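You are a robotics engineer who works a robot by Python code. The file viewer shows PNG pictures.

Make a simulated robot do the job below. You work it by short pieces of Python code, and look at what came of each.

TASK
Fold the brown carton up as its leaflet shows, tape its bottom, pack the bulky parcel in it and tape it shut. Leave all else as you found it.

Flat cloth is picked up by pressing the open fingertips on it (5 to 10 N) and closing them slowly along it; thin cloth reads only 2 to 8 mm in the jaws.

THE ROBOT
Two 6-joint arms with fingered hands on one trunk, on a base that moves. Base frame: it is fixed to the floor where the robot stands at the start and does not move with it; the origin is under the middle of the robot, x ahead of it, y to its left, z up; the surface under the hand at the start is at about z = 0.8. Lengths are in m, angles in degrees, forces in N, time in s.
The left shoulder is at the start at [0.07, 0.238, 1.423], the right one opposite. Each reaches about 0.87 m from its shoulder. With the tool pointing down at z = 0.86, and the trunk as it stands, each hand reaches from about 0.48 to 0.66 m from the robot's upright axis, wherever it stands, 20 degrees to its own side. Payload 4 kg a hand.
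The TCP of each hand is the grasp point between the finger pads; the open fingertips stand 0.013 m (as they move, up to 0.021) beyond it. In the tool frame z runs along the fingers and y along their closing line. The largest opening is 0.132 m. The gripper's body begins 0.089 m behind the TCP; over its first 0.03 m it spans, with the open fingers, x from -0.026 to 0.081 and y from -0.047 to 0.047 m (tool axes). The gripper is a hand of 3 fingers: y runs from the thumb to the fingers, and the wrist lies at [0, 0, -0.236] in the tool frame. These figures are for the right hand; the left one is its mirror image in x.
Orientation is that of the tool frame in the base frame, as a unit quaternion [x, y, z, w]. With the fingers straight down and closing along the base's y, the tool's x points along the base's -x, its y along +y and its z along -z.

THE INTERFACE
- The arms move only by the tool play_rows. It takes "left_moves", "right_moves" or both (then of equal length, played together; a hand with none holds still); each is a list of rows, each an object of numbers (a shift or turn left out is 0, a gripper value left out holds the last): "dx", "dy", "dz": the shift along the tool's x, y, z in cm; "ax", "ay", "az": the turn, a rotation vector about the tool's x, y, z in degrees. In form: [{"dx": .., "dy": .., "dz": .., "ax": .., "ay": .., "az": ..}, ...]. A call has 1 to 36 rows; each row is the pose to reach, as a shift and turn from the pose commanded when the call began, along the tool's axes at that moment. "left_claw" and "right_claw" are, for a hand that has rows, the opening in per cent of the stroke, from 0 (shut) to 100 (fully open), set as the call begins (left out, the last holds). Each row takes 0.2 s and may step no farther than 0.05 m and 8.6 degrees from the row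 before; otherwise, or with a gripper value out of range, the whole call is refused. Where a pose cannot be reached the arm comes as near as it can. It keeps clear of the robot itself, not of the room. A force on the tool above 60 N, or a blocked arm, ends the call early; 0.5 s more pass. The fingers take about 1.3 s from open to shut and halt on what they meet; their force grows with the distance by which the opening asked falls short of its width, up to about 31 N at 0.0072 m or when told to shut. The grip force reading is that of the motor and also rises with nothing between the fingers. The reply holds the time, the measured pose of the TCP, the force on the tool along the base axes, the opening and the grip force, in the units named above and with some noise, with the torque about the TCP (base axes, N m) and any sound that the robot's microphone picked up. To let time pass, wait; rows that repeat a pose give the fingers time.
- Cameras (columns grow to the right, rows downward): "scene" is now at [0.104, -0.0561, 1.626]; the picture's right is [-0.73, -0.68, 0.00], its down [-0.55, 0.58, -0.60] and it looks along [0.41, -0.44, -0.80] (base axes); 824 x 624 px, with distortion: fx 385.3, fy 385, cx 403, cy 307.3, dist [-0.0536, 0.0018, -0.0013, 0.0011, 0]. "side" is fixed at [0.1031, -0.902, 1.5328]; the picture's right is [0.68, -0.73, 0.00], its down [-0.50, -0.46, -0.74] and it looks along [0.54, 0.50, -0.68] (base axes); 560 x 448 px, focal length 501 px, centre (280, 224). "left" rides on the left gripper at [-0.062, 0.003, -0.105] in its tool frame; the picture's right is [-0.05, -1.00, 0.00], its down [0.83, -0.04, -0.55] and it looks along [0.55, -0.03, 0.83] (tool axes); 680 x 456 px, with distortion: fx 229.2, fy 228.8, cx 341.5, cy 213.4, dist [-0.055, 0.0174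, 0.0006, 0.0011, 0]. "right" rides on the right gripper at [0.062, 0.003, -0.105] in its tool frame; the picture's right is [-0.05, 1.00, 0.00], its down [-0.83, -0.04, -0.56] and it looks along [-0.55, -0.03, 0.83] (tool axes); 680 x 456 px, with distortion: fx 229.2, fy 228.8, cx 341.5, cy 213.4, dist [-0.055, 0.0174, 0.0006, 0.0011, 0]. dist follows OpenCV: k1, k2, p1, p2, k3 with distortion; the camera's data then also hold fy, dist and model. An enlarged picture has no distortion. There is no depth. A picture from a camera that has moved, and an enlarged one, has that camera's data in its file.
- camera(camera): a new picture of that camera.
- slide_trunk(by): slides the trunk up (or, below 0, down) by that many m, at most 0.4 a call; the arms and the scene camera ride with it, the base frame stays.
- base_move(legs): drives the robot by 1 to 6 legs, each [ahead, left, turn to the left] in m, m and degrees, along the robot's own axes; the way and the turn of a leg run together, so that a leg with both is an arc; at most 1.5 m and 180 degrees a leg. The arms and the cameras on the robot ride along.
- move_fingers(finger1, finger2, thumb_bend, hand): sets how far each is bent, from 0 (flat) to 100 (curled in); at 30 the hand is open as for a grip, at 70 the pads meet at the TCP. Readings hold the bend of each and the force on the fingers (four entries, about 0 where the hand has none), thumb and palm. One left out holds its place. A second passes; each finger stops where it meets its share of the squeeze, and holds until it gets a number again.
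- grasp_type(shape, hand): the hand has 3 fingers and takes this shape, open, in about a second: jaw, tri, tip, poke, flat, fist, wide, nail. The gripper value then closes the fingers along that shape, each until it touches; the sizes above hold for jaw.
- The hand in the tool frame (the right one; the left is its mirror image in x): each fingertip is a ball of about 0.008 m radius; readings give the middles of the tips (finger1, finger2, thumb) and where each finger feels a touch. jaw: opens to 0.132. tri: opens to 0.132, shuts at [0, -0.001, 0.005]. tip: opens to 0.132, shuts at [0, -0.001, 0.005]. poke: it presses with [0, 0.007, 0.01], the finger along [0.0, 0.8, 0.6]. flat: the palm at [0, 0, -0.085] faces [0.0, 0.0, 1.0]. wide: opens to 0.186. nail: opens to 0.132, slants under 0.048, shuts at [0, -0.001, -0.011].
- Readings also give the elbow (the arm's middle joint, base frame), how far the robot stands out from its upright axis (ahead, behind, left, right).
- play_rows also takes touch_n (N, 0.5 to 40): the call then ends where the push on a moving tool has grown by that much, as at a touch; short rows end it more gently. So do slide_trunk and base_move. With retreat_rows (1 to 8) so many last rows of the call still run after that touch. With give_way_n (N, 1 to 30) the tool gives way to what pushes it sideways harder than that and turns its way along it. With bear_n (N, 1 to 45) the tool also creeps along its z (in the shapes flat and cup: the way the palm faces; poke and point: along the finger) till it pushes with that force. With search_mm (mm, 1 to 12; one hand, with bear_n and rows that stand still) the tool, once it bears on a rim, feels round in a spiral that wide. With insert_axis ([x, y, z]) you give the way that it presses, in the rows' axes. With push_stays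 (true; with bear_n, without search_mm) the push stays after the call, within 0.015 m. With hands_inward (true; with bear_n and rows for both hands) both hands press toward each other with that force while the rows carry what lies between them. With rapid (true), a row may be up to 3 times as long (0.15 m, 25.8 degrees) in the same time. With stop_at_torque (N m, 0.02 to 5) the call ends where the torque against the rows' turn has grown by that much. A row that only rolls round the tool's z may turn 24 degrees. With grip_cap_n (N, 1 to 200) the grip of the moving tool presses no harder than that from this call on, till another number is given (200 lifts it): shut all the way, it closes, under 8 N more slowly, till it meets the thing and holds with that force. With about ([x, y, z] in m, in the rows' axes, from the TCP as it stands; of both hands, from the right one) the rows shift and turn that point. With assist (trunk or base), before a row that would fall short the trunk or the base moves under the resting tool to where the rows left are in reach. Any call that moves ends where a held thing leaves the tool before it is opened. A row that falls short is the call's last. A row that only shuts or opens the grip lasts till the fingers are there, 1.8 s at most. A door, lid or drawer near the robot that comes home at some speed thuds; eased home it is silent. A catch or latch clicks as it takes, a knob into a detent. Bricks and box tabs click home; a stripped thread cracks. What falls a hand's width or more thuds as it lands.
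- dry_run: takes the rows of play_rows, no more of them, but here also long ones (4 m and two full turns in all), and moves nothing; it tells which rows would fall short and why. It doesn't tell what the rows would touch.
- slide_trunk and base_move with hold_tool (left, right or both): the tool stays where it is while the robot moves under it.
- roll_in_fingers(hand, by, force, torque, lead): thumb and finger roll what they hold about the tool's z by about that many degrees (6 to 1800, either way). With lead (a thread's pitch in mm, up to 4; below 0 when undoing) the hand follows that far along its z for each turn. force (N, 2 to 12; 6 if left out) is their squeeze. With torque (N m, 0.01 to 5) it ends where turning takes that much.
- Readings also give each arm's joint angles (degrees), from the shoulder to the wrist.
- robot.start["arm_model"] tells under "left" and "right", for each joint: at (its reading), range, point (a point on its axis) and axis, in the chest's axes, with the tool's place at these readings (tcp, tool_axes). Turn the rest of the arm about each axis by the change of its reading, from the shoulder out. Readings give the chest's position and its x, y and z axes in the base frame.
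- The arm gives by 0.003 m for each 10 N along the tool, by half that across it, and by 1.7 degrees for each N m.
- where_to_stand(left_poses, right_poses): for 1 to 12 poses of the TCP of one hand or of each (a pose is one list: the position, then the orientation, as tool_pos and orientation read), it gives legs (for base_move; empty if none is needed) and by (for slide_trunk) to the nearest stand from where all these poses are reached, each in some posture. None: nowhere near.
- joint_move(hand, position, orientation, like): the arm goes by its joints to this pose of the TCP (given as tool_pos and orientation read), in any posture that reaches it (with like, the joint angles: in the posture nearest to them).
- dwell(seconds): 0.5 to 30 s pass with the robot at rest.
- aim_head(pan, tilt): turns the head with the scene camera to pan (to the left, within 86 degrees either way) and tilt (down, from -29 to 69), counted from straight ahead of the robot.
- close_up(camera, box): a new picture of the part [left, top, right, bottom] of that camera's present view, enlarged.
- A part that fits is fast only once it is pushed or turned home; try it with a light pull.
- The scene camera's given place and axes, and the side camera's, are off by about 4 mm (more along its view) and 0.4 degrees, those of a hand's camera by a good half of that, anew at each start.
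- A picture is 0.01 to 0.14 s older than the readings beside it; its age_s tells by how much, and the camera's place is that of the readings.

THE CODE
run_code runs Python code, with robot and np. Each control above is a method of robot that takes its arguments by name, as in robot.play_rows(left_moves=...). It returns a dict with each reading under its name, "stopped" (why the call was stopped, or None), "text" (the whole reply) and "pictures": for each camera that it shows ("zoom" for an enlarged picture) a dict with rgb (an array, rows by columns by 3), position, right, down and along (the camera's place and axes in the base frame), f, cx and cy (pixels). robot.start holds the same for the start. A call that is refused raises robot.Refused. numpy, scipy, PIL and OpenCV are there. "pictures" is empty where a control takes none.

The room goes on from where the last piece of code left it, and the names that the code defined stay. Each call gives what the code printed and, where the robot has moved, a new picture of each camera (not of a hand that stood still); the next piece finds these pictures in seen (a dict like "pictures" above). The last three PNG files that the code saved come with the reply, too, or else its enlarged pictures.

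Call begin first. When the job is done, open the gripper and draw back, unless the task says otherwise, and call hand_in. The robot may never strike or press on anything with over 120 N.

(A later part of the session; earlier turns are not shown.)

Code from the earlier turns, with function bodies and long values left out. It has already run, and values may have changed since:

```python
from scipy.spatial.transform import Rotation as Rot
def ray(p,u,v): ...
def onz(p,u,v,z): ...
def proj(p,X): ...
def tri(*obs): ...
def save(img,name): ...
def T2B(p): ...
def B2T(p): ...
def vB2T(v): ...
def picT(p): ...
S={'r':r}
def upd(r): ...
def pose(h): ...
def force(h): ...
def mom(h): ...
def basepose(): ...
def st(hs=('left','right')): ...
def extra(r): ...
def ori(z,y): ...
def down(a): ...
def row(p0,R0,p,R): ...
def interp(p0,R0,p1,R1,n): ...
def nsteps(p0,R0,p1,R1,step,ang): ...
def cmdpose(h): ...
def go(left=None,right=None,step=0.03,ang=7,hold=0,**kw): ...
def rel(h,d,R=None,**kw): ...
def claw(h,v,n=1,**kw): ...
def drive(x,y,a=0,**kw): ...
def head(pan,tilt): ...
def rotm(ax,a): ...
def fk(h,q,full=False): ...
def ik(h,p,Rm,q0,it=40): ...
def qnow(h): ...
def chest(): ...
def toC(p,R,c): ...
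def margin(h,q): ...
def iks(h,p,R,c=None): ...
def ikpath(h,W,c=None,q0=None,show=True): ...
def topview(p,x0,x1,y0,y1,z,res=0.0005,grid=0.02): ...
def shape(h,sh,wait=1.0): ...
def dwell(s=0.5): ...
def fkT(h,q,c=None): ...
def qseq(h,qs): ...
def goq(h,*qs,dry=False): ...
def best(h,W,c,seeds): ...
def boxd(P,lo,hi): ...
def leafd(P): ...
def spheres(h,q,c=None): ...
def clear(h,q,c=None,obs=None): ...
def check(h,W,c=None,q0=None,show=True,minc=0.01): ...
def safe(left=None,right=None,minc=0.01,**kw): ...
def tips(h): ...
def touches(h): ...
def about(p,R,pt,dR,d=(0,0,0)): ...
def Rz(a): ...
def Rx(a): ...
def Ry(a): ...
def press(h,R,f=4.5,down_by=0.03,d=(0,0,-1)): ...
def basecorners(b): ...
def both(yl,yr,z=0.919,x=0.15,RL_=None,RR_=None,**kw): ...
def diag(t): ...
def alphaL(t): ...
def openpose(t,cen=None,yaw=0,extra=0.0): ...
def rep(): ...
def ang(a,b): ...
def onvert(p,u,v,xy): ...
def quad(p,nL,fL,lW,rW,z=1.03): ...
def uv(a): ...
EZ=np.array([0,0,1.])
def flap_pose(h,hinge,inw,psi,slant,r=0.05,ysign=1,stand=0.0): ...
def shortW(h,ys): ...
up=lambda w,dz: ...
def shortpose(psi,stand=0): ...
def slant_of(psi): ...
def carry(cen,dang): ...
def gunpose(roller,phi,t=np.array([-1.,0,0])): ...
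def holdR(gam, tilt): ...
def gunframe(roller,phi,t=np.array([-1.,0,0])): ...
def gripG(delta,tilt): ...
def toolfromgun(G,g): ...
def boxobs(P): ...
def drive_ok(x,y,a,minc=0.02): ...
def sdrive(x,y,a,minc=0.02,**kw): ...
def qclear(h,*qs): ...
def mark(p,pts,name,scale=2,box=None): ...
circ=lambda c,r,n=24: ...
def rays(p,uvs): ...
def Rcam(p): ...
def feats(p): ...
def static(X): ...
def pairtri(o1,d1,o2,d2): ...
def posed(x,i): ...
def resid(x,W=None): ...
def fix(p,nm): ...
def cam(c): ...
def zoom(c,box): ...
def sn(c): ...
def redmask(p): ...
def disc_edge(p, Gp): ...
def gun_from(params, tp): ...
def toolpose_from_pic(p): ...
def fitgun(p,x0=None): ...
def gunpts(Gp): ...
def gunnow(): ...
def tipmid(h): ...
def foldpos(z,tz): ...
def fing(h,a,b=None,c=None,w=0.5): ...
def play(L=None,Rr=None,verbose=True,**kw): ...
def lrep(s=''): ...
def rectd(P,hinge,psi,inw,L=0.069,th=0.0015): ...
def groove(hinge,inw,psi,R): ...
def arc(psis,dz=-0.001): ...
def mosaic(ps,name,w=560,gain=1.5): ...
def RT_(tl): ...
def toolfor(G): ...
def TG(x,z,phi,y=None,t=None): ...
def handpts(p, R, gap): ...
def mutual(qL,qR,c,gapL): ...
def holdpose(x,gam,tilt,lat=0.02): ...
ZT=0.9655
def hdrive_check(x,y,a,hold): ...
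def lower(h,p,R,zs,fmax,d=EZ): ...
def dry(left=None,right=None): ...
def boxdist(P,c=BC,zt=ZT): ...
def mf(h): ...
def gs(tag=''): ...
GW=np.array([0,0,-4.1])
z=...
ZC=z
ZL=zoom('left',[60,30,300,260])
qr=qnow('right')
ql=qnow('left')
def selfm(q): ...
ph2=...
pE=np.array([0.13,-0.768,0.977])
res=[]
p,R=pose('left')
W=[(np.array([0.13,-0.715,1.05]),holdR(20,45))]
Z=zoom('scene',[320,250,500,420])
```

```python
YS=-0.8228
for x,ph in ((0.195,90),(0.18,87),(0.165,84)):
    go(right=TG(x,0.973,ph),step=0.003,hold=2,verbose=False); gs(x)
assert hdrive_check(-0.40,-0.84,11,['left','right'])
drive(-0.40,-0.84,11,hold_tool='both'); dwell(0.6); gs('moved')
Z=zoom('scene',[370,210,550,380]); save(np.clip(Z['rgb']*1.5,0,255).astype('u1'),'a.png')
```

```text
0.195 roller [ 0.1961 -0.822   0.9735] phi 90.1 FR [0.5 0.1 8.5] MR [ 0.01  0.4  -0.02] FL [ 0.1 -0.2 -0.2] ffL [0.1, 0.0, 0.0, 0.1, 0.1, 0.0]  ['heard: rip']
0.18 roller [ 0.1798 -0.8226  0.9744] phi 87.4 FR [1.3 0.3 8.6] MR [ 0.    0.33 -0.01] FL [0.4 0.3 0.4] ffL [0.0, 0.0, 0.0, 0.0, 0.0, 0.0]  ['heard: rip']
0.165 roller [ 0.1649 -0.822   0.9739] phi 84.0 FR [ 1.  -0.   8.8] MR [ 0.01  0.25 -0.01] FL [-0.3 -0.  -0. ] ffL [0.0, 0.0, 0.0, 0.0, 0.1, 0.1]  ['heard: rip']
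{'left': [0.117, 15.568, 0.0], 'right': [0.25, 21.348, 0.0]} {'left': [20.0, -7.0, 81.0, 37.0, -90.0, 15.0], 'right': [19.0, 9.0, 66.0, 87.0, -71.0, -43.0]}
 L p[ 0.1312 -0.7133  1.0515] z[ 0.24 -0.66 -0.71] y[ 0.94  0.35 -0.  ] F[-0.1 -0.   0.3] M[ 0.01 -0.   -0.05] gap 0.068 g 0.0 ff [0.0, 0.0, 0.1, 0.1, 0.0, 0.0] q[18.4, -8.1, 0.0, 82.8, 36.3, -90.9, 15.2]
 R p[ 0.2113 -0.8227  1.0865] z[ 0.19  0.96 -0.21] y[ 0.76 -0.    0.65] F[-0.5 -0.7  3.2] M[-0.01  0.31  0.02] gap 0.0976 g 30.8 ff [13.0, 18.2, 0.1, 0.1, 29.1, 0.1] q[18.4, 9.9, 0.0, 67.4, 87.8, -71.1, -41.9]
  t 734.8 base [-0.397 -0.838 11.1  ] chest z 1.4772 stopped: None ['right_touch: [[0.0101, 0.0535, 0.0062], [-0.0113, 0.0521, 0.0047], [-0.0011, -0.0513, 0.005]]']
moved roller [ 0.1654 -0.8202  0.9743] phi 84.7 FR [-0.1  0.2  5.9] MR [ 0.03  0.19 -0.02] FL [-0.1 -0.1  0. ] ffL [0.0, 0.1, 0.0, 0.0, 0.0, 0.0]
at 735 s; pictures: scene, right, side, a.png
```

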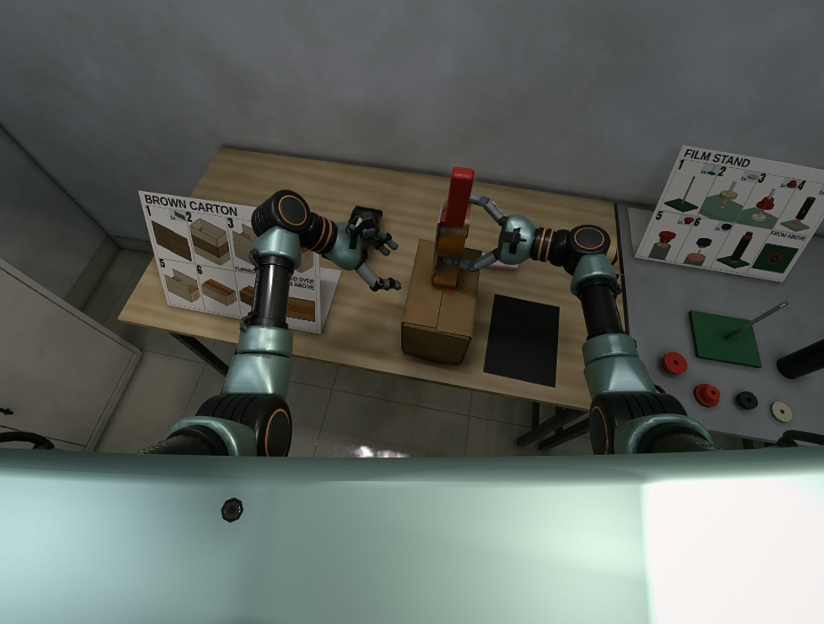

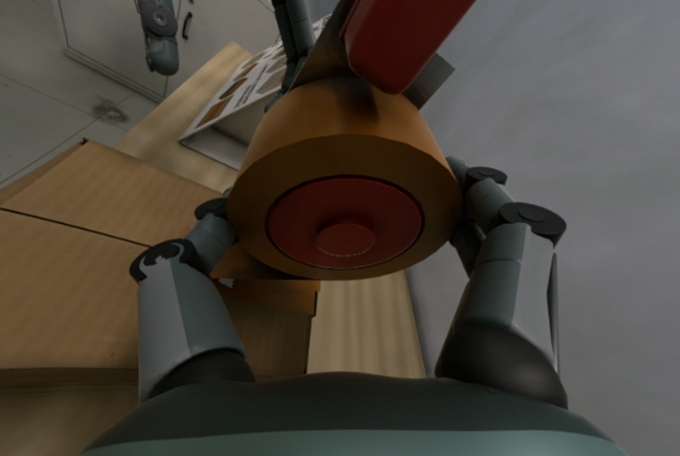

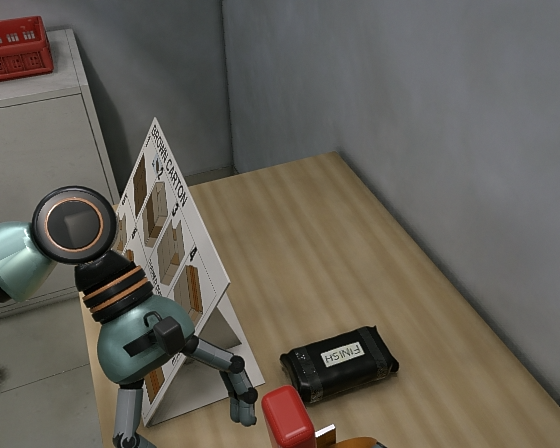

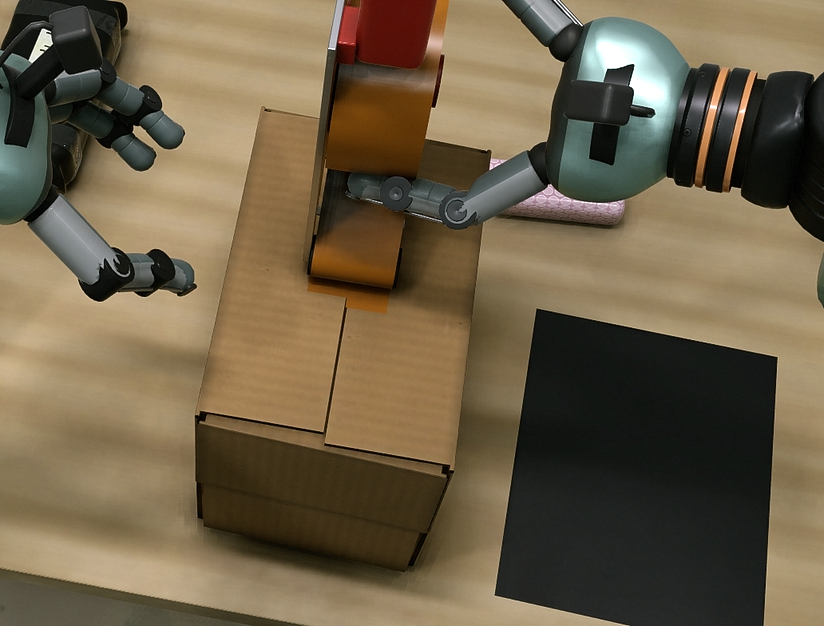

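```python
tn=-uv(-2.0)
W=[TG(0.09,0.973,40),TG(0.052,0.973,28),TG(0.040,0.962,25,t=tn),TG(0.040,0.915,25,t=tn),TG(0.040,0.915,65,t=tn)]
dry(right=W)
zc=0.9735
for x,ph in ((0.165,84),(0.15,76),(0.135,67),(0.12,58),(0.105,49),(0.09,40)):
    go(right=TG(x,zc,ph),step=0.003,ang=2,hold=2,verbose=False); gs((x,round(zc,4)))
    f=(mf('right')-GW)[2]; zc+=np.clip((f-7)*0.00025,-0.001,0.001)
Z=zoom('scene',[370,210,550,380]); save(np.clip(Z['rgb']*1.5,0,255).astype('u1'),'a.png')
```

```text
DRY: every row is in reach
right fingertips at the last pose, as now bent (base frame): [[0.11, -0.774, 1.091], [0.125, -0.789, 1.079], [0.066, -0.756, 0.985]]
(0.165, 0.9735) roller [ 0.1647 -0.8219  0.9742] phi 84.0 FR [0.2 0.4 6. ] MR [ 0.03  0.25 -0.06] FL [-0.1  0.2  0.1] ffL [0.0, 0.0, 0.0, 0.2, 0.0, 0.1]  
(0.15, np.float64(0.9732)) roller [ 0.1484 -0.8243  0.9737] phi 75.8 FR [0.3 0.1 6.7] MR [0.05 0.1  0.03] FL [-0.1 -0.1 -0.6] ffL [0.0, 0.1, 0.0, 0.0, 0.0, 0.0]  
(0.135, np.float64(0.9732)) roller [ 0.1353 -0.8241  0.9737] phi 66.7 FR [ 0.7 -0.   8.3] MR [ 0.01 -0.   -0.06] FL [-0.5 -0.   0.1] ffL [0.0, 0.1, 0.0, 0.0, 0.1, 0.0]  ['heard: rip']
(0.12, np.float64(0.9735)) roller [ 0.1201 -0.823   0.9729] phi 57.5 FR [0.3 0.1 7. ] MR [ 0.03 -0.19 -0.01] FL [-0.   0.3  0.6] ffL [0.0, 0.0, 0.0, 0.0, 0.0, 0.0]  ['heard: rip']
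(0.105, np.float64(0.9735)) roller [ 0.1061 -0.8224  0.9737] phi 48.0 FR [0.  0.  6.1] MR [-0.   -0.29  0.01] FL [ 0.4 -0.1 -0.6] ffL [0.0, 0.1, 0.0, 0.0, 0.1, 0.1]  ['heard: rip']
(0.09, np.float64(0.9733)) roller [ 0.0907 -0.8228  0.9738] phi 39.2 FR [0.6 0.1 5.1] MR [-0.01 -0.34  0.  ] FL [ 0.4  0.3 -0.4] ffL [0.0, 0.0, 0.1, 0.0, 0.0, 0.0]  ['heard: rip']
at 750 s; pictures: scene, right, side, a.png
```

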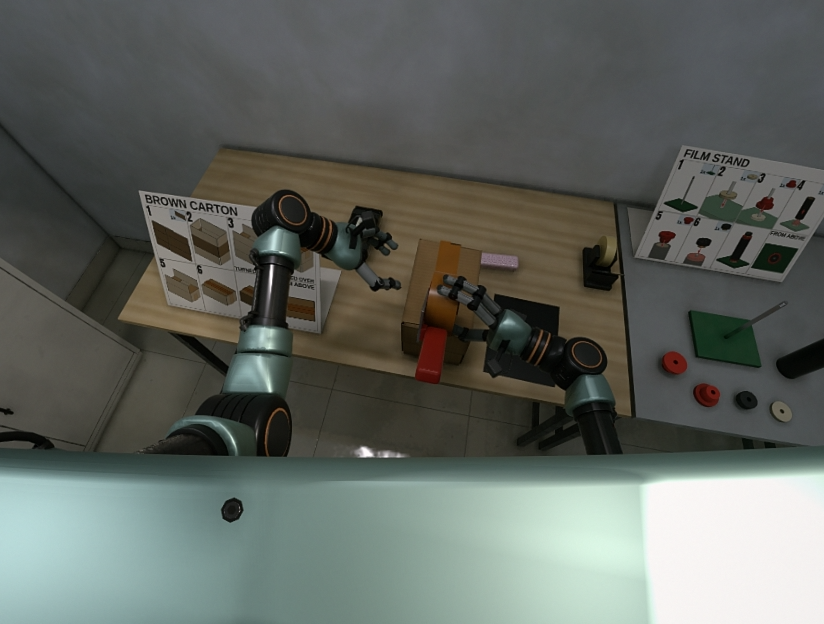

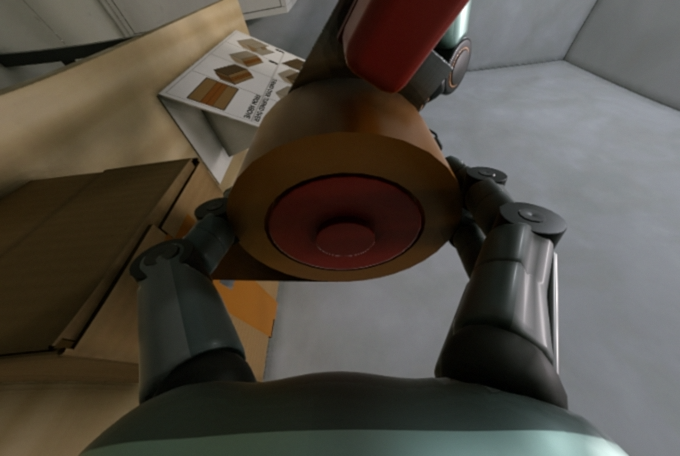

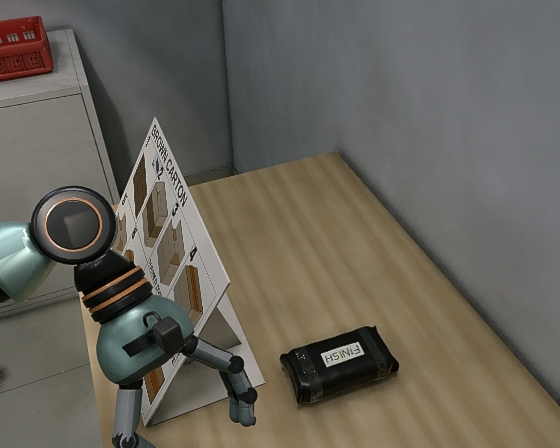

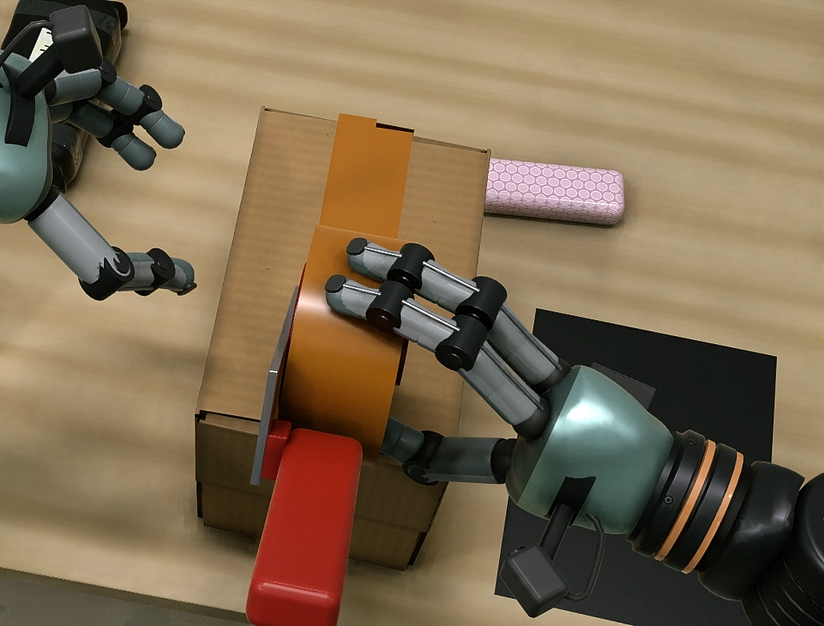

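```python
RH3=holdR(10,52)
tp=RH3.apply(np.array(S['r']['left_fingertips'])); print(tp.round(4))
f=tp[:2][np.argmin(tp[:2,2])]; th=tp[2]; d=f-th; ax=np.cross(d,EZ); ax/=np.linalg.norm(ax); dR=Rot.from_rotvec(-ax*np.arcsin(d[2]/np.linalg.norm(d)))
RH3=dR*RH3; m=dR.apply((f+th)/2)
pH3=np.array([0.185,-0.80,ZT+0.008])-m
W=[(pH3+[0,0.02,0.05],RH3),(pH3+EZ*0.012,RH3),(pH3-EZ*0.006,RH3)]
ok,qs=check('left',W); dry(left=W); print(mutual(qs[-1],qnow('right'),chest(),0.068))
```

```text
[[ 0.0431 -0.0037  0.0056]
 [ 0.0402  0.011  -0.0129]
 [-0.0425 -0.0105 -0.0022]]
    l [ 0.185 -0.781  1.031] q [ 31. -12.  55.  41. -79.  -5.] err 0.000 mg 11 jump 7 clear (0.094, 'leaflet')
    l [ 0.185 -0.801  0.993] q [ 33. -13.  43.  42. -71. -10.] err 0.000 mg 10 jump 4 clear (0.079, 'leaflet')
    l [ 0.185 -0.801  0.975] q [ 36. -13.  36.  44. -68. -14.] err 0.000 mg 10 jump 7 clear (0.071, 'leaflet')
DRY: every row is in reach
left fingertips at the last pose, as now bent (base frame): [[0.265, -0.827, 0.988], [0.271, -0.813, 0.969], [0.186, -0.798, 0.969]]
0.009080306711792892
at 750 s; pictures: scene, side
```

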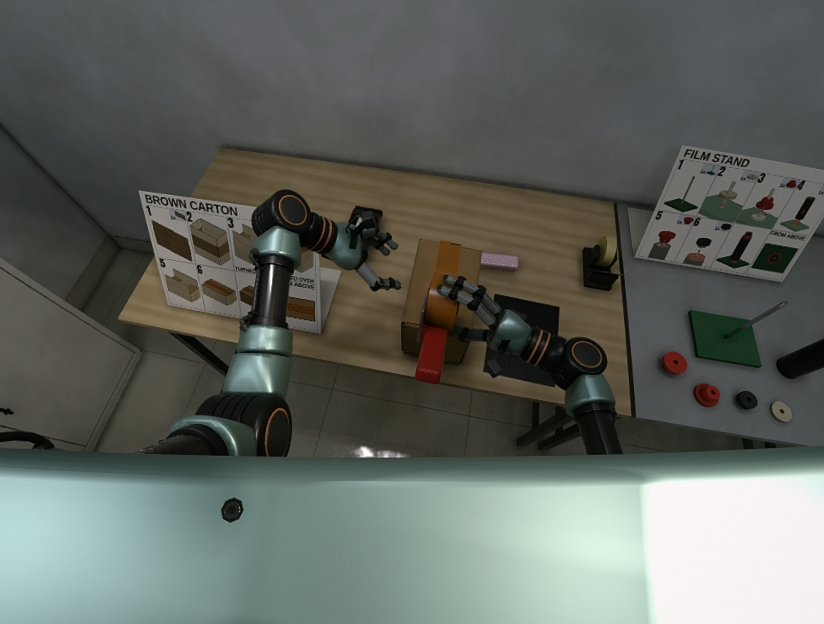

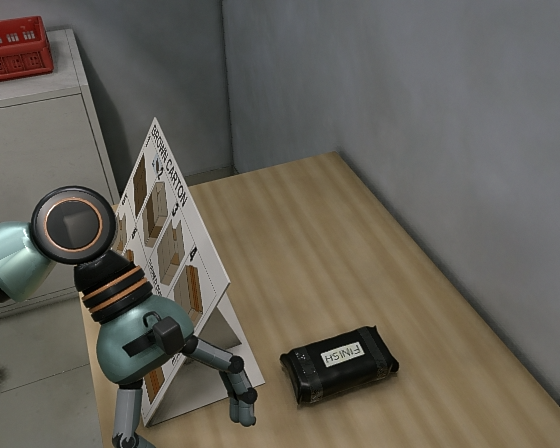

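```python
go(right=TG(0.072,0.9732,33),step=0.003,ang=2,hold=2,verbose=False); gs()
safe(left=W[:2],step=0.015,hold=1,verbose=False)
lower('left',pH3,RH3,[0.003,0.0,-0.002,-0.0035,-0.005,-0.006,-0.007],12)
print(tips('left').round(4)); gs()
zc=0.9732
for x,ph in ((0.062,29),(0.054,26)):
    go(right=TG(x,zc,ph),step=0.003,ang=2,hold=2,verbose=False); gs((x,round(zc,4)))
```

```text
roller [ 0.0725 -0.8234  0.974 ] phi 32.0 FR [-0.3 -0.3  5.1] MR [-0.01 -0.39  0.01] FL [-0.1 -0.1  0.2] ffL [0.0, 0.1, 0.0, 0.1, 0.0, 0.1]  ['heard: rip']
    l [ 0.185 -0.781  1.031] q [ 31. -12.  55.  41. -79.  -5.] err 0.000 mg 11 jump 7 clear (0.094, 'leaflet')
    l [ 0.185 -0.801  0.993] q [ 33. -13.  43.  42. -71. -10.] err 0.000 mg 10 jump 4 clear (0.079, 'leaflet')
0.003 [ 0.1867 -0.8007  0.9841] [0.2 0.3 0.3] [0.0, 0.1, 0.0, 0.0, 0.1, 0.0]
0.0 [ 0.1844 -0.8008  0.9821] [0.1 0.3 1.9] [0.0, 0.1, 0.0, 0.0, 2.8, 0.0]
-0.002 [ 0.1855 -0.7996  0.9817] [-0.   0.4  6.2] [0.0, 0.0, 0.0, 0.1, 6.1, 0.0]
-0.0035 [ 0.185  -0.7997  0.982 ] [0.8 0.7 8.3] [0.0, 0.1, 0.1, 0.0, 8.0, 0.1]
-0.005 [ 0.1852 -0.7996  0.9818] [ 0.7 -0.4  9.7] [0.0, 0.1, 0.0, 0.1, 9.4, 0.1]
-0.006 [ 0.1853 -0.7994  0.9818] [ 0.1  0.3 12.3] [0.1, 0.0, 0.0, 0.0, 12.2, 0.0]
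[[ 0.2275 -0.8033  0.9919]
 [ 0.2266 -0.7881  0.9735]
 [ 0.1431 -0.8101  0.9737]]
 roller [ 0.0718 -0.8237  0.974 ] phi 32.1 FR [ 0.  -0.1  4.6] MR [-0.05 -0.3   0.03] FL [ 0.1  0.3 12.3] ffL [0.1, 0.0, 0.0, 0.0, 12.2, 0.0]  
(0.062, 0.9732) roller [ 0.0628 -0.8241  0.9733] phi 28.8 FR [ 0.2 -0.2  5.2] MR [-0.06 -0.51  0.01] FL [ 0.3  0.  11.6] ffL [0.1, 0.1, 0.0, 0.0, 11.9, 0.0]  
(0.054, 0.9732) roller [ 0.0549 -0.8209  0.973 ] phi 25.9 FR [ 0.6 -0.5  6. ] MR [-0.09 -0.53  0.01] FL [ 0.6  0.  12.3] ffL [0.0, 0.0, 0.1, 0.1, 12.3, 0.0]
at 765 s; pictures: scene, right, left, side
```

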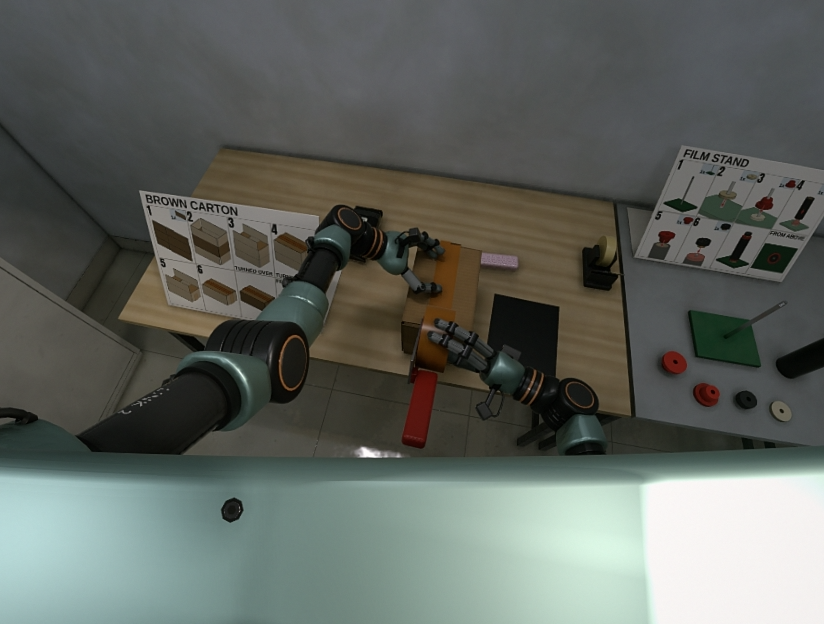

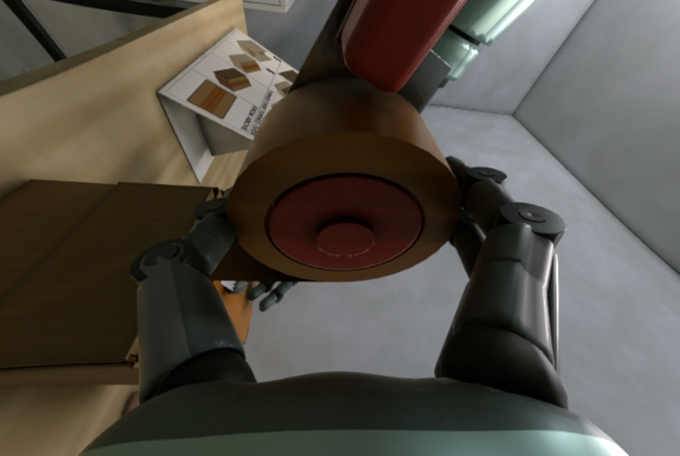

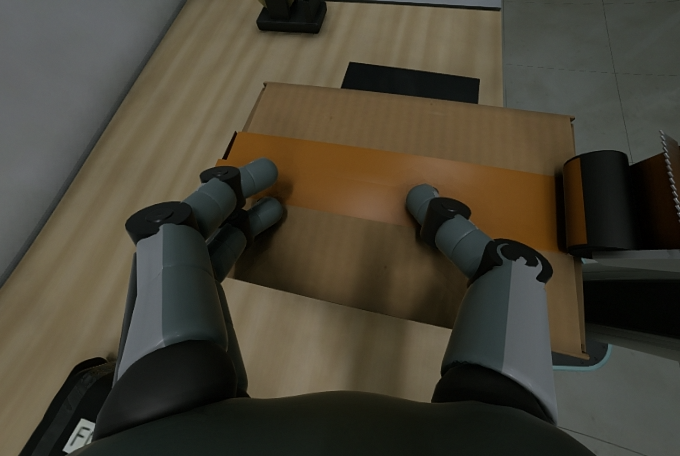

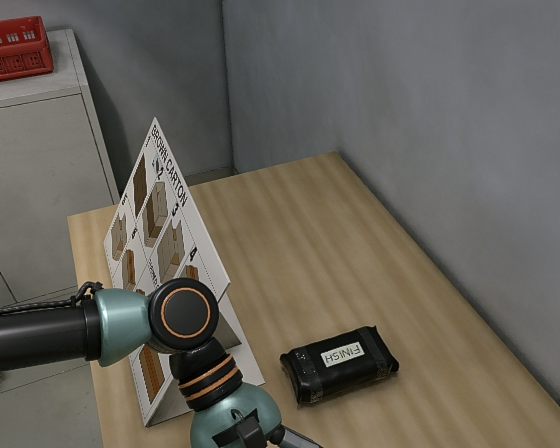

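```python
dr=0.0
for th in (20,40,60,80,90):
    a=np.radians(th); t_=-uv(-2*th/90); r_=0.0125-0.001*th/90+dr
    go(right=TG(0.053-r_*np.sin(a),0.9605+r_*np.cos(a),25,t=t_),step=0.002,hold=2,verbose=False); gs('arc%d %.4f'%(th,dr))
    f=(mf('right')-GW)@np.array([-np.sin(a),0,np.cos(a)]); dr+=np.clip((f-3.5)*0.0003,-0.001,0.001)
xc=0.053-0.0115-dr
for z in (0.953,0.945,0.936,0.927,0.918):
    go(right=TG(xc,z,25,t=tn),step=0.002,hold=2,verbose=False); gs((z,round(xc,4)))
    f=-(mf('right')-GW)[0]; xc-=np.clip((f-3.8)*0.0003,-0.001,0.001)
ZR=zoom('right',[100,150,380,400]); save(np.clip(ZR['rgb']*2.0,0,255).astype('u1'),'a.png')
```

```text
arc20 0.0000 roller [ 0.0462 -0.8222  0.9713] phi 25.3 FR [-2.5 -0.1  6.1] MR [-0.02 -0.22 -0.04] FL [ 0.7  0.1 11.2] ffL [0.0, 0.0, 0.0, 0.0, 11.2, 0.0]  
arc40 0.0009 roller [ 0.0415 -0.8234  0.9674] phi 26.0 FR [-2.9 -0.1  2. ] MR [-0.06  0.13 -0.04] FL [ 0.6 -0.7 10.8] ffL [0.0, 0.1, 0.1, 0.1, 11.6, 0.1]  
arc60 0.0009 roller [ 0.0405 -0.8227  0.9655] phi 25.7 FR [ 0.5 -0.3  0. ] MR [-0.03 -0.07 -0.01] FL [ 0.6 -0.6 11.6] ffL [0.0, 0.1, 0.1, 0.0, 12.3, 0.0]  
arc80 -0.0001 roller [ 0.037  -0.8234  0.9597] phi 26.4 FR [-3.1  0.3  1. ] MR [0.02 0.17 0.  ] FL [ 0.6 -0.1 12.1] ffL [0.0, 0.0, 0.0, 0.0, 11.3, 0.0]  ['heard: rip']
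arc90 -0.0002 roller [ 0.0369 -0.8229  0.9574] phi 26.5 FR [-3.9  0.2  0.2] MR [ 0.    0.29 -0.01] FL [ 0.7 -0.4 11.3] ffL [0.0, 0.1, 0.0, 0.1, 12.2, 0.1]  
(0.953, np.float64(0.0416)) roller [ 0.0363 -0.8233  0.9505] phi 26.3 FR [-3.2  0.3  0.3] MR [-0.04  0.29 -0.02] FL [ 0.5 -0.4 11.8] ffL [0.1, 0.1, 0.0, 0.0, 11.7, 0.1]  
(0.945, np.float64(0.0418)) roller [ 0.0372 -0.8225  0.9423] phi 26.4 FR [-4.   0.3 -0.4] MR [ 0.01  0.27 -0.04] FL [ 0.4 -0.2 11.9] ffL [0.0, 0.0, 0.0, 0.1, 11.5, 0.0]  ['heard: rip']
(0.936, np.float64(0.0417)) roller [ 0.0379 -0.8229  0.933 ] phi 26.3 FR [-2.5  0.1 -0.3] MR [-0.02  0.22  0.  ] FL [ 0.5 -0.3 11.5] ffL [0.1, 0.0, 0.0, 0.0, 12.0, 0.0]  
(0.927, np.float64(0.0421)) roller [ 0.0382 -0.8229  0.9251] phi 26.4 FR [-3.1  0.2  0.2] MR [ 0.01  0.25 -0.04] FL [ 0.5 -0.2 11.6] ffL [0.0, 0.0, 0.0, 0.0, 11.6, 0.0]  
(0.918, np.float64(0.0423)) roller [ 0.0384 -0.8241  0.9146] phi 26.5 FR [-4.5  0.   0.5] MR [0.01 0.28 0.  ] FL [ 0.7 -0.4 11.2] ffL [0.1, 0.0, 0.0, 0.0, 12.1, 0.0]  ['heard: rip']
at 779 s; pictures: scene, right, side, a.png
```

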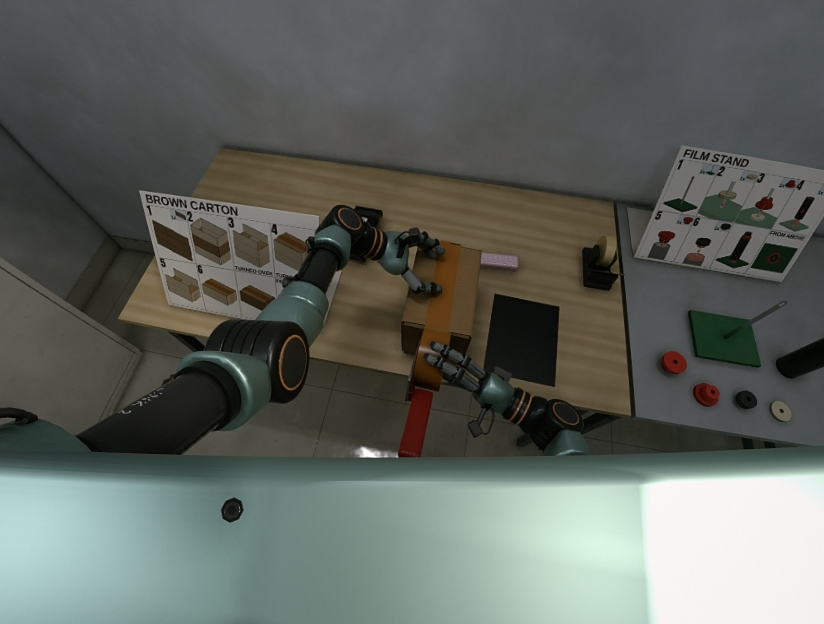

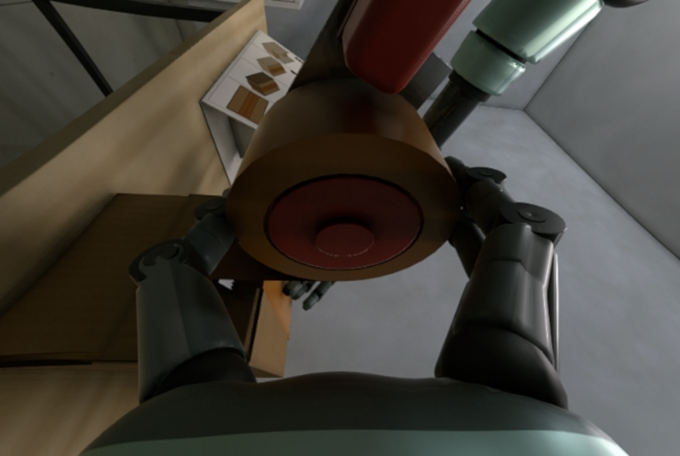

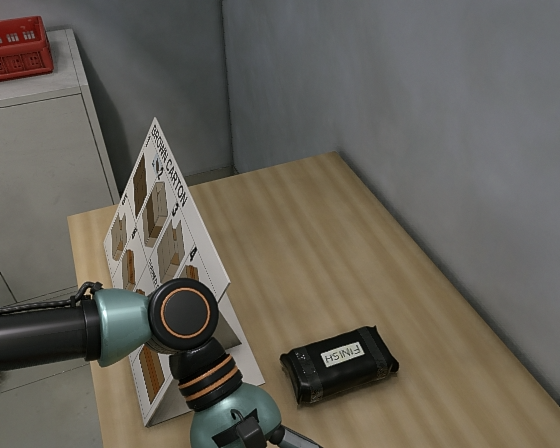

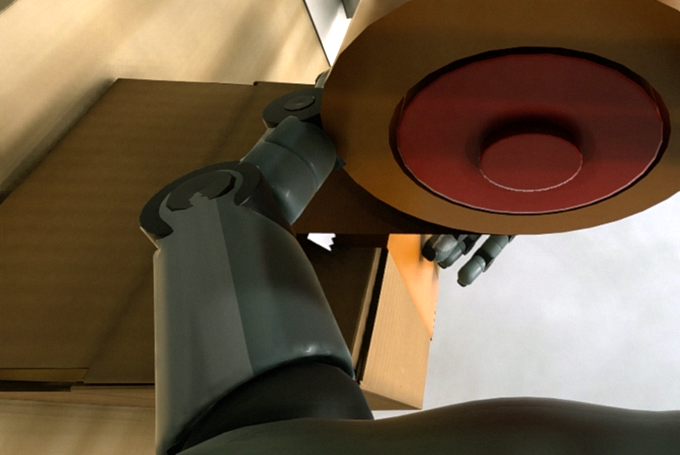

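```python
for z in (0.911,0.903):
    go(right=TG(xc,z,25,t=tn),step=0.002,hold=2,verbose=False); gs((z,round(xc,4)))
    f=-(mf('right')-GW)[0]; xc-=np.clip((f-3.5)*0.0003,-0.001,0.001)
for ph in (31,37,42,46,49,52):
    go(right=TG(xc,0.903,ph,t=tn),step=0.003,ang=2,hold=2,verbose=False); gs((ph,round(xc,4)))
    f=-(mf('right')-GW)[0]; xc-=np.clip((f-3.5)*0.0003,-0.001,0.002)
    if 'heard' in S['r']['text']: break
ZR=zoom('right',[150,220,330,360]); save(np.clip(ZR['rgb']*2.5,0,255).astype('u1'),'a.png')
```

```text
(0.911, np.float64(0.0421)) roller [ 0.0363 -0.823   0.9073] phi 26.4 FR [-2.9  0.4  0.1] MR [-0.02  0.17  0.01] FL [ 0.5 -0.1 12.2] ffL [0.0, 0.1, 0.0, 0.1, 12.0, 0.0]  
(0.903, np.float64(0.0423)) roller [ 0.0378 -0.8234  0.8997] phi 26.5 FR [-4.1  0.2  0.5] MR [ 0.    0.31 -0.02] FL [ 0.8 -0.1 11.7] ffL [0.0, 0.0, 0.0, 0.1, 11.5, 0.0]  
(31, np.float64(0.0421)) roller [ 0.0373 -0.8237  0.9012] phi 32.4 FR [-4.3  0.1  0.3] MR [-0.03  0.37  0.03] FL [ 0.7 -0.2 11.8] ffL [0.0, 0.1, 0.0, 0.0, 11.9, 0.1]  
(37, np.float64(0.0419)) roller [ 0.0358 -0.8245  0.9006] phi 38.5 FR [-2.9  0.4 -0.2] MR [0.01 0.28 0.02] FL [ 0.4 -0.6 11.5] ffL [0.0, 0.1, 0.1, 0.1, 11.5, 0.0]  
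(42, np.float64(0.0421)) roller [ 0.0376 -0.8211  0.9002] phi 43.3 FR [-2.  -0.1 -0.1] MR [-0.03  0.18 -0.02] FL [ 0.8  0.  12. ] ffL [0.0, 0.0, 0.1, 0.0, 12.2, 0.1]  
(46, np.float64(0.0425)) roller [ 0.0379 -0.8233  0.9013] phi 47.2 FR [-2.7  0.2 -0.3] MR [0.01 0.29 0.02] FL [ 0.1 -0.2 12.4] ffL [0.0, 0.0, 0.0, 0.0, 11.7, 0.1]  
(49, np.float64(0.0427)) roller [ 0.0363 -0.8226  0.9015] phi 50.3 FR [-4.3  0.2 -0.3] MR [-0.01  0.36 -0.02] FL [ 0.5 -0.3 11.6] ffL [0.1, 0.1, 0.0, 0.1, 11.6, 0.1]  ['heard: snap']
at 788 s; pictures: scene, right, side, a.png
```

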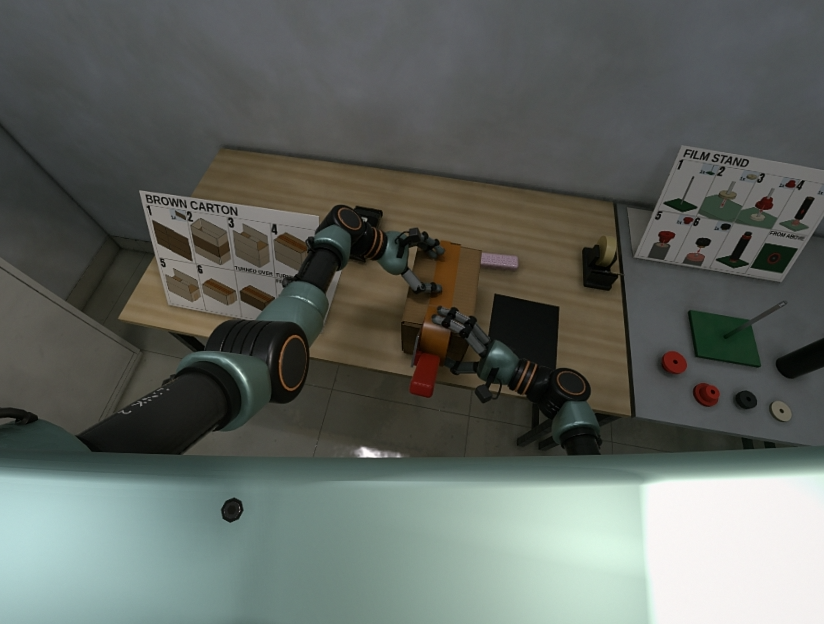

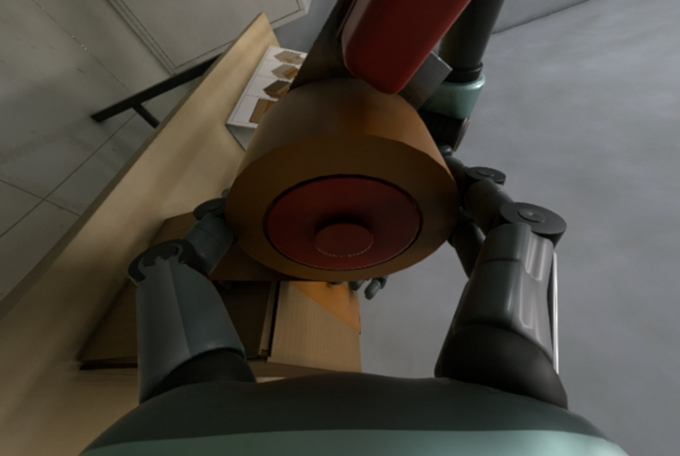

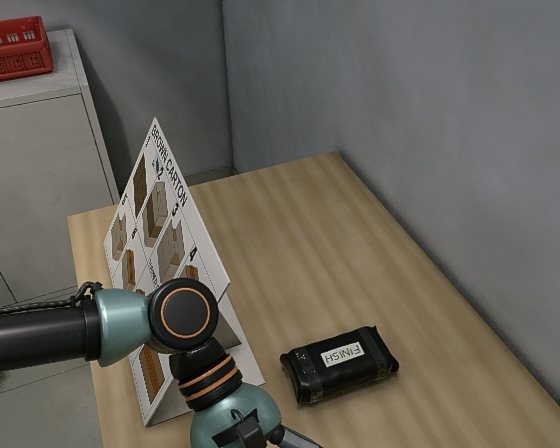

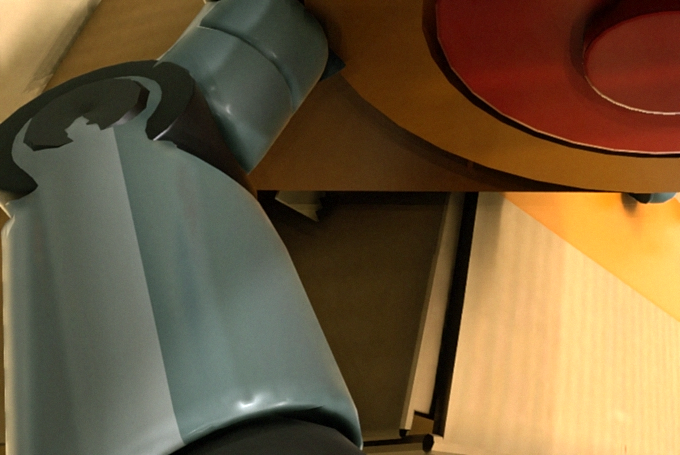

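```python
go(right=TG(0.022,0.903,49,t=tn),step=0.003,hold=2,verbose=False); gs('off')
W=[TG(0.01,0.96,49,y=-0.84),TG(0.03,1.02,70,y=-1.0)]
dry(right=W); safe(right=W,step=0.02,hold=1,verbose=False); gs()
p,R=pose('left')
for k in range(4):
    r=go(left=(p+np.array([0,0.005,0.025]),R),step=0.004,hold=1,verbose=False)
    if not r['stopped']: break
safe(left=[(np.array([0.15,-0.70,1.07]),holdR(20,45))],hold=2,verbose=False); gs()
Z=zoom('scene',[360,220,520,380]); save(np.clip(Z['rgb']*1.7,0,255).astype('u1'),'a.png')
```

```text
off roller [ 0.0193 -0.822   0.9005] phi 49.9 FR [-0.   0.3  0.2] MR [-0.02 -0.06  0.01] FL [-0.1  0.1 12.4] ffL [0.1, 0.0, 0.0, 0.1, 12.5, 0.1]  
DRY: every row is in reach
right fingertips at the last pose, as now bent (base frame): [[0.044, -0.937, 1.191], [0.059, -0.95, 1.178], [-0.01, -0.916, 1.091]]
    r [-0.018 -0.843  1.079] q [-26.  11. 105. 103. -59. -87.] err 0.000 mg 30 jump 4 clear (0.204, 'table')
    r [ 0.046 -1.003  1.141] q [-26.  54. 103. 141. -52. -72.] err 0.000 mg 23 jump 5 clear (0.252, 'table')
 roller [ 0.0291 -1.0019  1.018 ] phi 70.7 FR [-1.5 -0.  -0.1] MR [-0.02  0.   -0.01] FL [ 0.9  1.3 12.6] ffL [0.0, 0.1, 0.1, 0.0, 12.5, 0.0]  
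    l [ 0.15 -0.7   1.07] q [ 23.  -6.  80.  38. -92.  16.] err 0.000 mg 11 jump 8 clear (0.09, 'leaflet')
 roller [ 0.0309 -1.0008  1.0179] phi 70.7 FR [-0.  -0.2 -0.2] MR [-0.04 -0.01  0.  ] FL [ 0.   0.1 -0.1] ffL [0.1, 0.1, 0.0, 0.0, 0.0, 0.1]
at 798 s; pictures: scene, right, left, side, a.png
```

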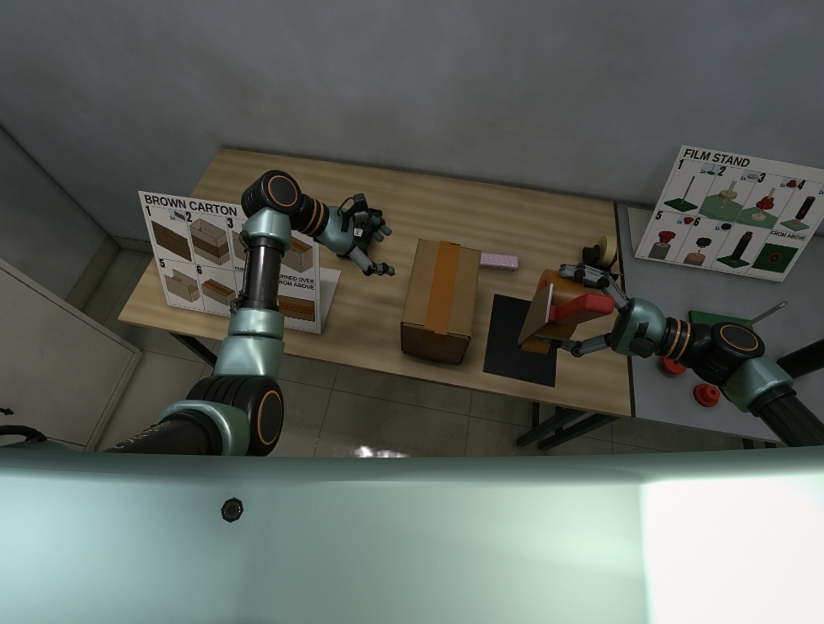

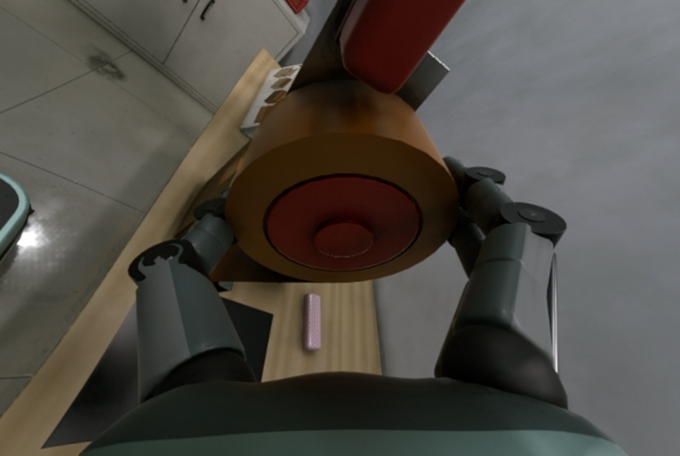

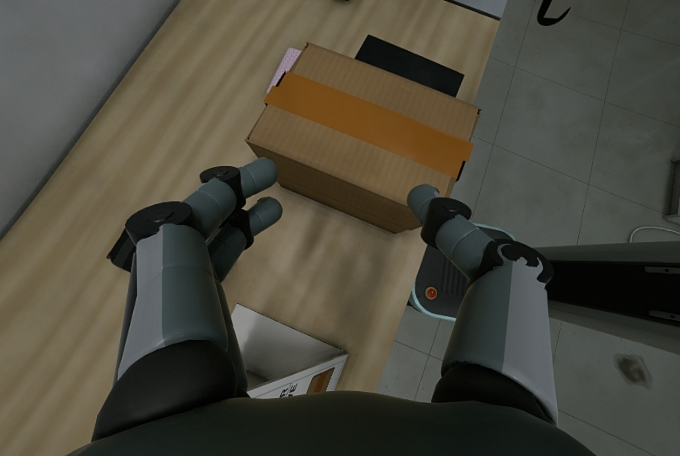

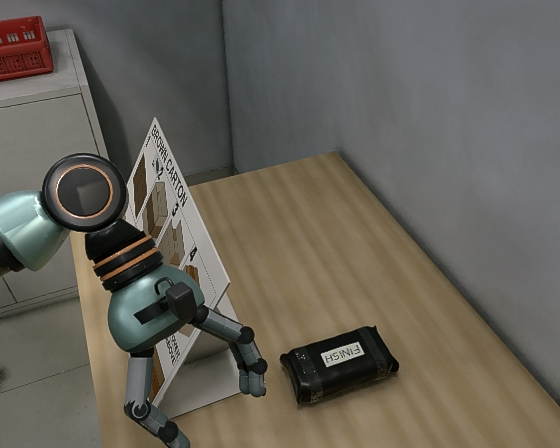

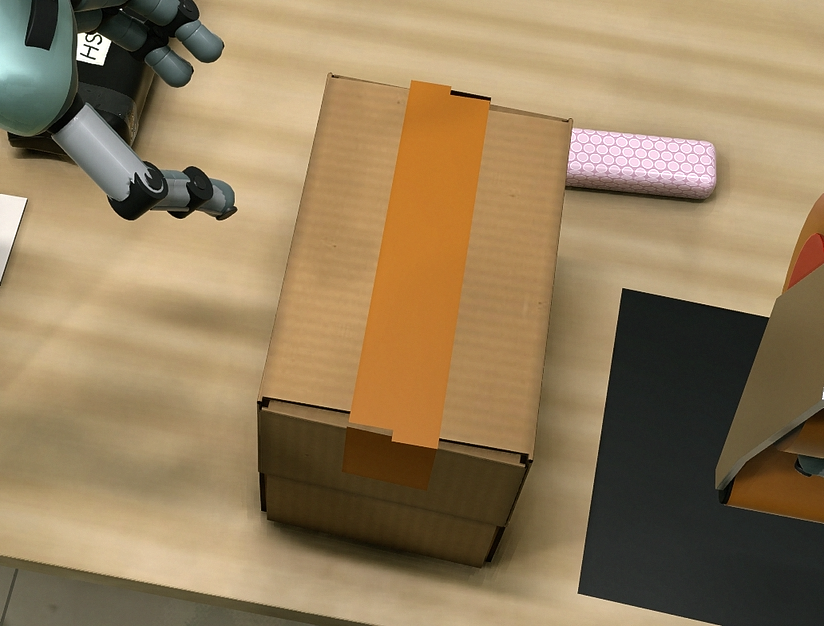

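```python
def onx(p,u,v,x):
    o,d=ray(p,u,v); return o+d*(x-o[0])/d[0]
print('near tape bottom',onx(Z,343,471,0.052),onx(Z,428,489,0.050))
C4={n:onz(Z,u,v,0.963) for n,(u,v) in dict(nl=(258,402),nr=(532,461),fr=(573,119),fl=(329,73)).items()}
for n in C4: print(n,C4[n].round(4))
assert hdrive_check(-0.27,-0.92,11,['left'])
drive(-0.27,-0.92,11,hold_tool='left')
Rv=ori([np.sin(np.radians(25)),0,-np.cos(np.radians(25))],[0,1,0])
W=[(np.array([0.25,-0.74,1.12]),ori([0.3,-0.3,-0.9],[0.4,0.9,0])),(np.array([0.41,-0.79,1.09]),Rv)]
dry(left=W); safe(left=W,left_claw=100,hold=2)
ZL=zoom('left',[270,230,450,400]); save(np.clip(ZL['rgb']*2.2,0,255).astype('u1'),'a.png')
```

```text
near tape bottom [ 0.052  -0.7965  0.8985] [ 0.05   -0.8447  0.899 ]
nl [ 0.0547 -0.7479  0.963 ]
nr [ 0.0483 -0.8929  0.963 ]
fr [ 0.2686 -0.8931  0.963 ]
fl [ 0.2749 -0.7479  0.963 ]
{'left': [0.108, 16.904, 0.0], 'right': [0.241, 22.6, 0.0]} {'left': [4.0, 13.0, 105.0, 57.0, -94.0, 22.0], 'right': [-27.0, 54.0, 104.0, 141.0, -52.0, -71.0]}
 L p[ 0.149  -0.7008  1.0722] z[ 0.24 -0.66 -0.71] y[ 0.94  0.34 -0.  ] F[ 0.2 -0.5 -0.7] M[0.03 0.   0.  ] gap 0.069 g 0.2 ff [0.1, 0.1, 0.0, 0.0, 0.0, 0.0] q[2.8, 13.6, 0.0, 106.0, 57.9, -94.0, 22.3]
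 R p[ 0.1739 -1.0875  1.1381] z[ 0.25  0.95 -0.17] y[ 0.59 -0.01  0.81] F[-0.2  0.6 -3.5] M[-0.03 -0.03  0.  ] gap 0.0965 g 31.1 ff [11.8, 16.3, 0.0, 0.1, 30.3, 0.0] q[-26.9, 53.9, 0.0, 103.9, 141.3, -51.8, -71.3]
  t 801.9 base [-0.272 -0.914 10.7  ] chest z 1.4783 stopped: None ['right_touch: [[0.0099, 0.0526, 0.006], [-0.0109, 0.0534, 0.0049], [-0.0013, -0.0522, 0.0044]]']
DRY: left hand would fall short: row 1, 2 (row 1: the arm would meet the robot's body; short by 0.027 m and 11.0 degrees; the last pose is in reach with the trunk moved by -0.4 m; with assist the robot looks for a place from which the rows are in reach)
left fingertips at the last pose, as now bent (base frame): [[0.465, -0.855, 1.091], [0.445, -0.846, 1.081], [0.419, -0.929, 1.087]]
    l [ 0.25 -0.74  1.12] q [  20.  -15.  101.    6. -106.   59.] err 0.000 mg 8 jump 6 clear (0.116, 'leaflet')
    l [ 0.41 -0.79  1.09] q [ 43. -23.  54. -19. -74.  94.] err 0.018 mg 0 jump 9 clear (0.189, 'leaflet')
Traceback (most recent call last):
  File "code134", line 10, in <module>
    dry(left=W); safe(left=W,left_claw=100,hold=2)
                 ~~~~^^^^^^^^^^^^^^^^^^^^^^^^^^^^^
  File "code22", line 38, in safe
    if not ok: raise RuntimeError('path check failed')
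               ^^^^^^^^^^^^^^^^^^^^^^^^^^^^^^^^^^^^^^^
RuntimeError: path check failed
at 802 s; pictures: scene, right, side
```

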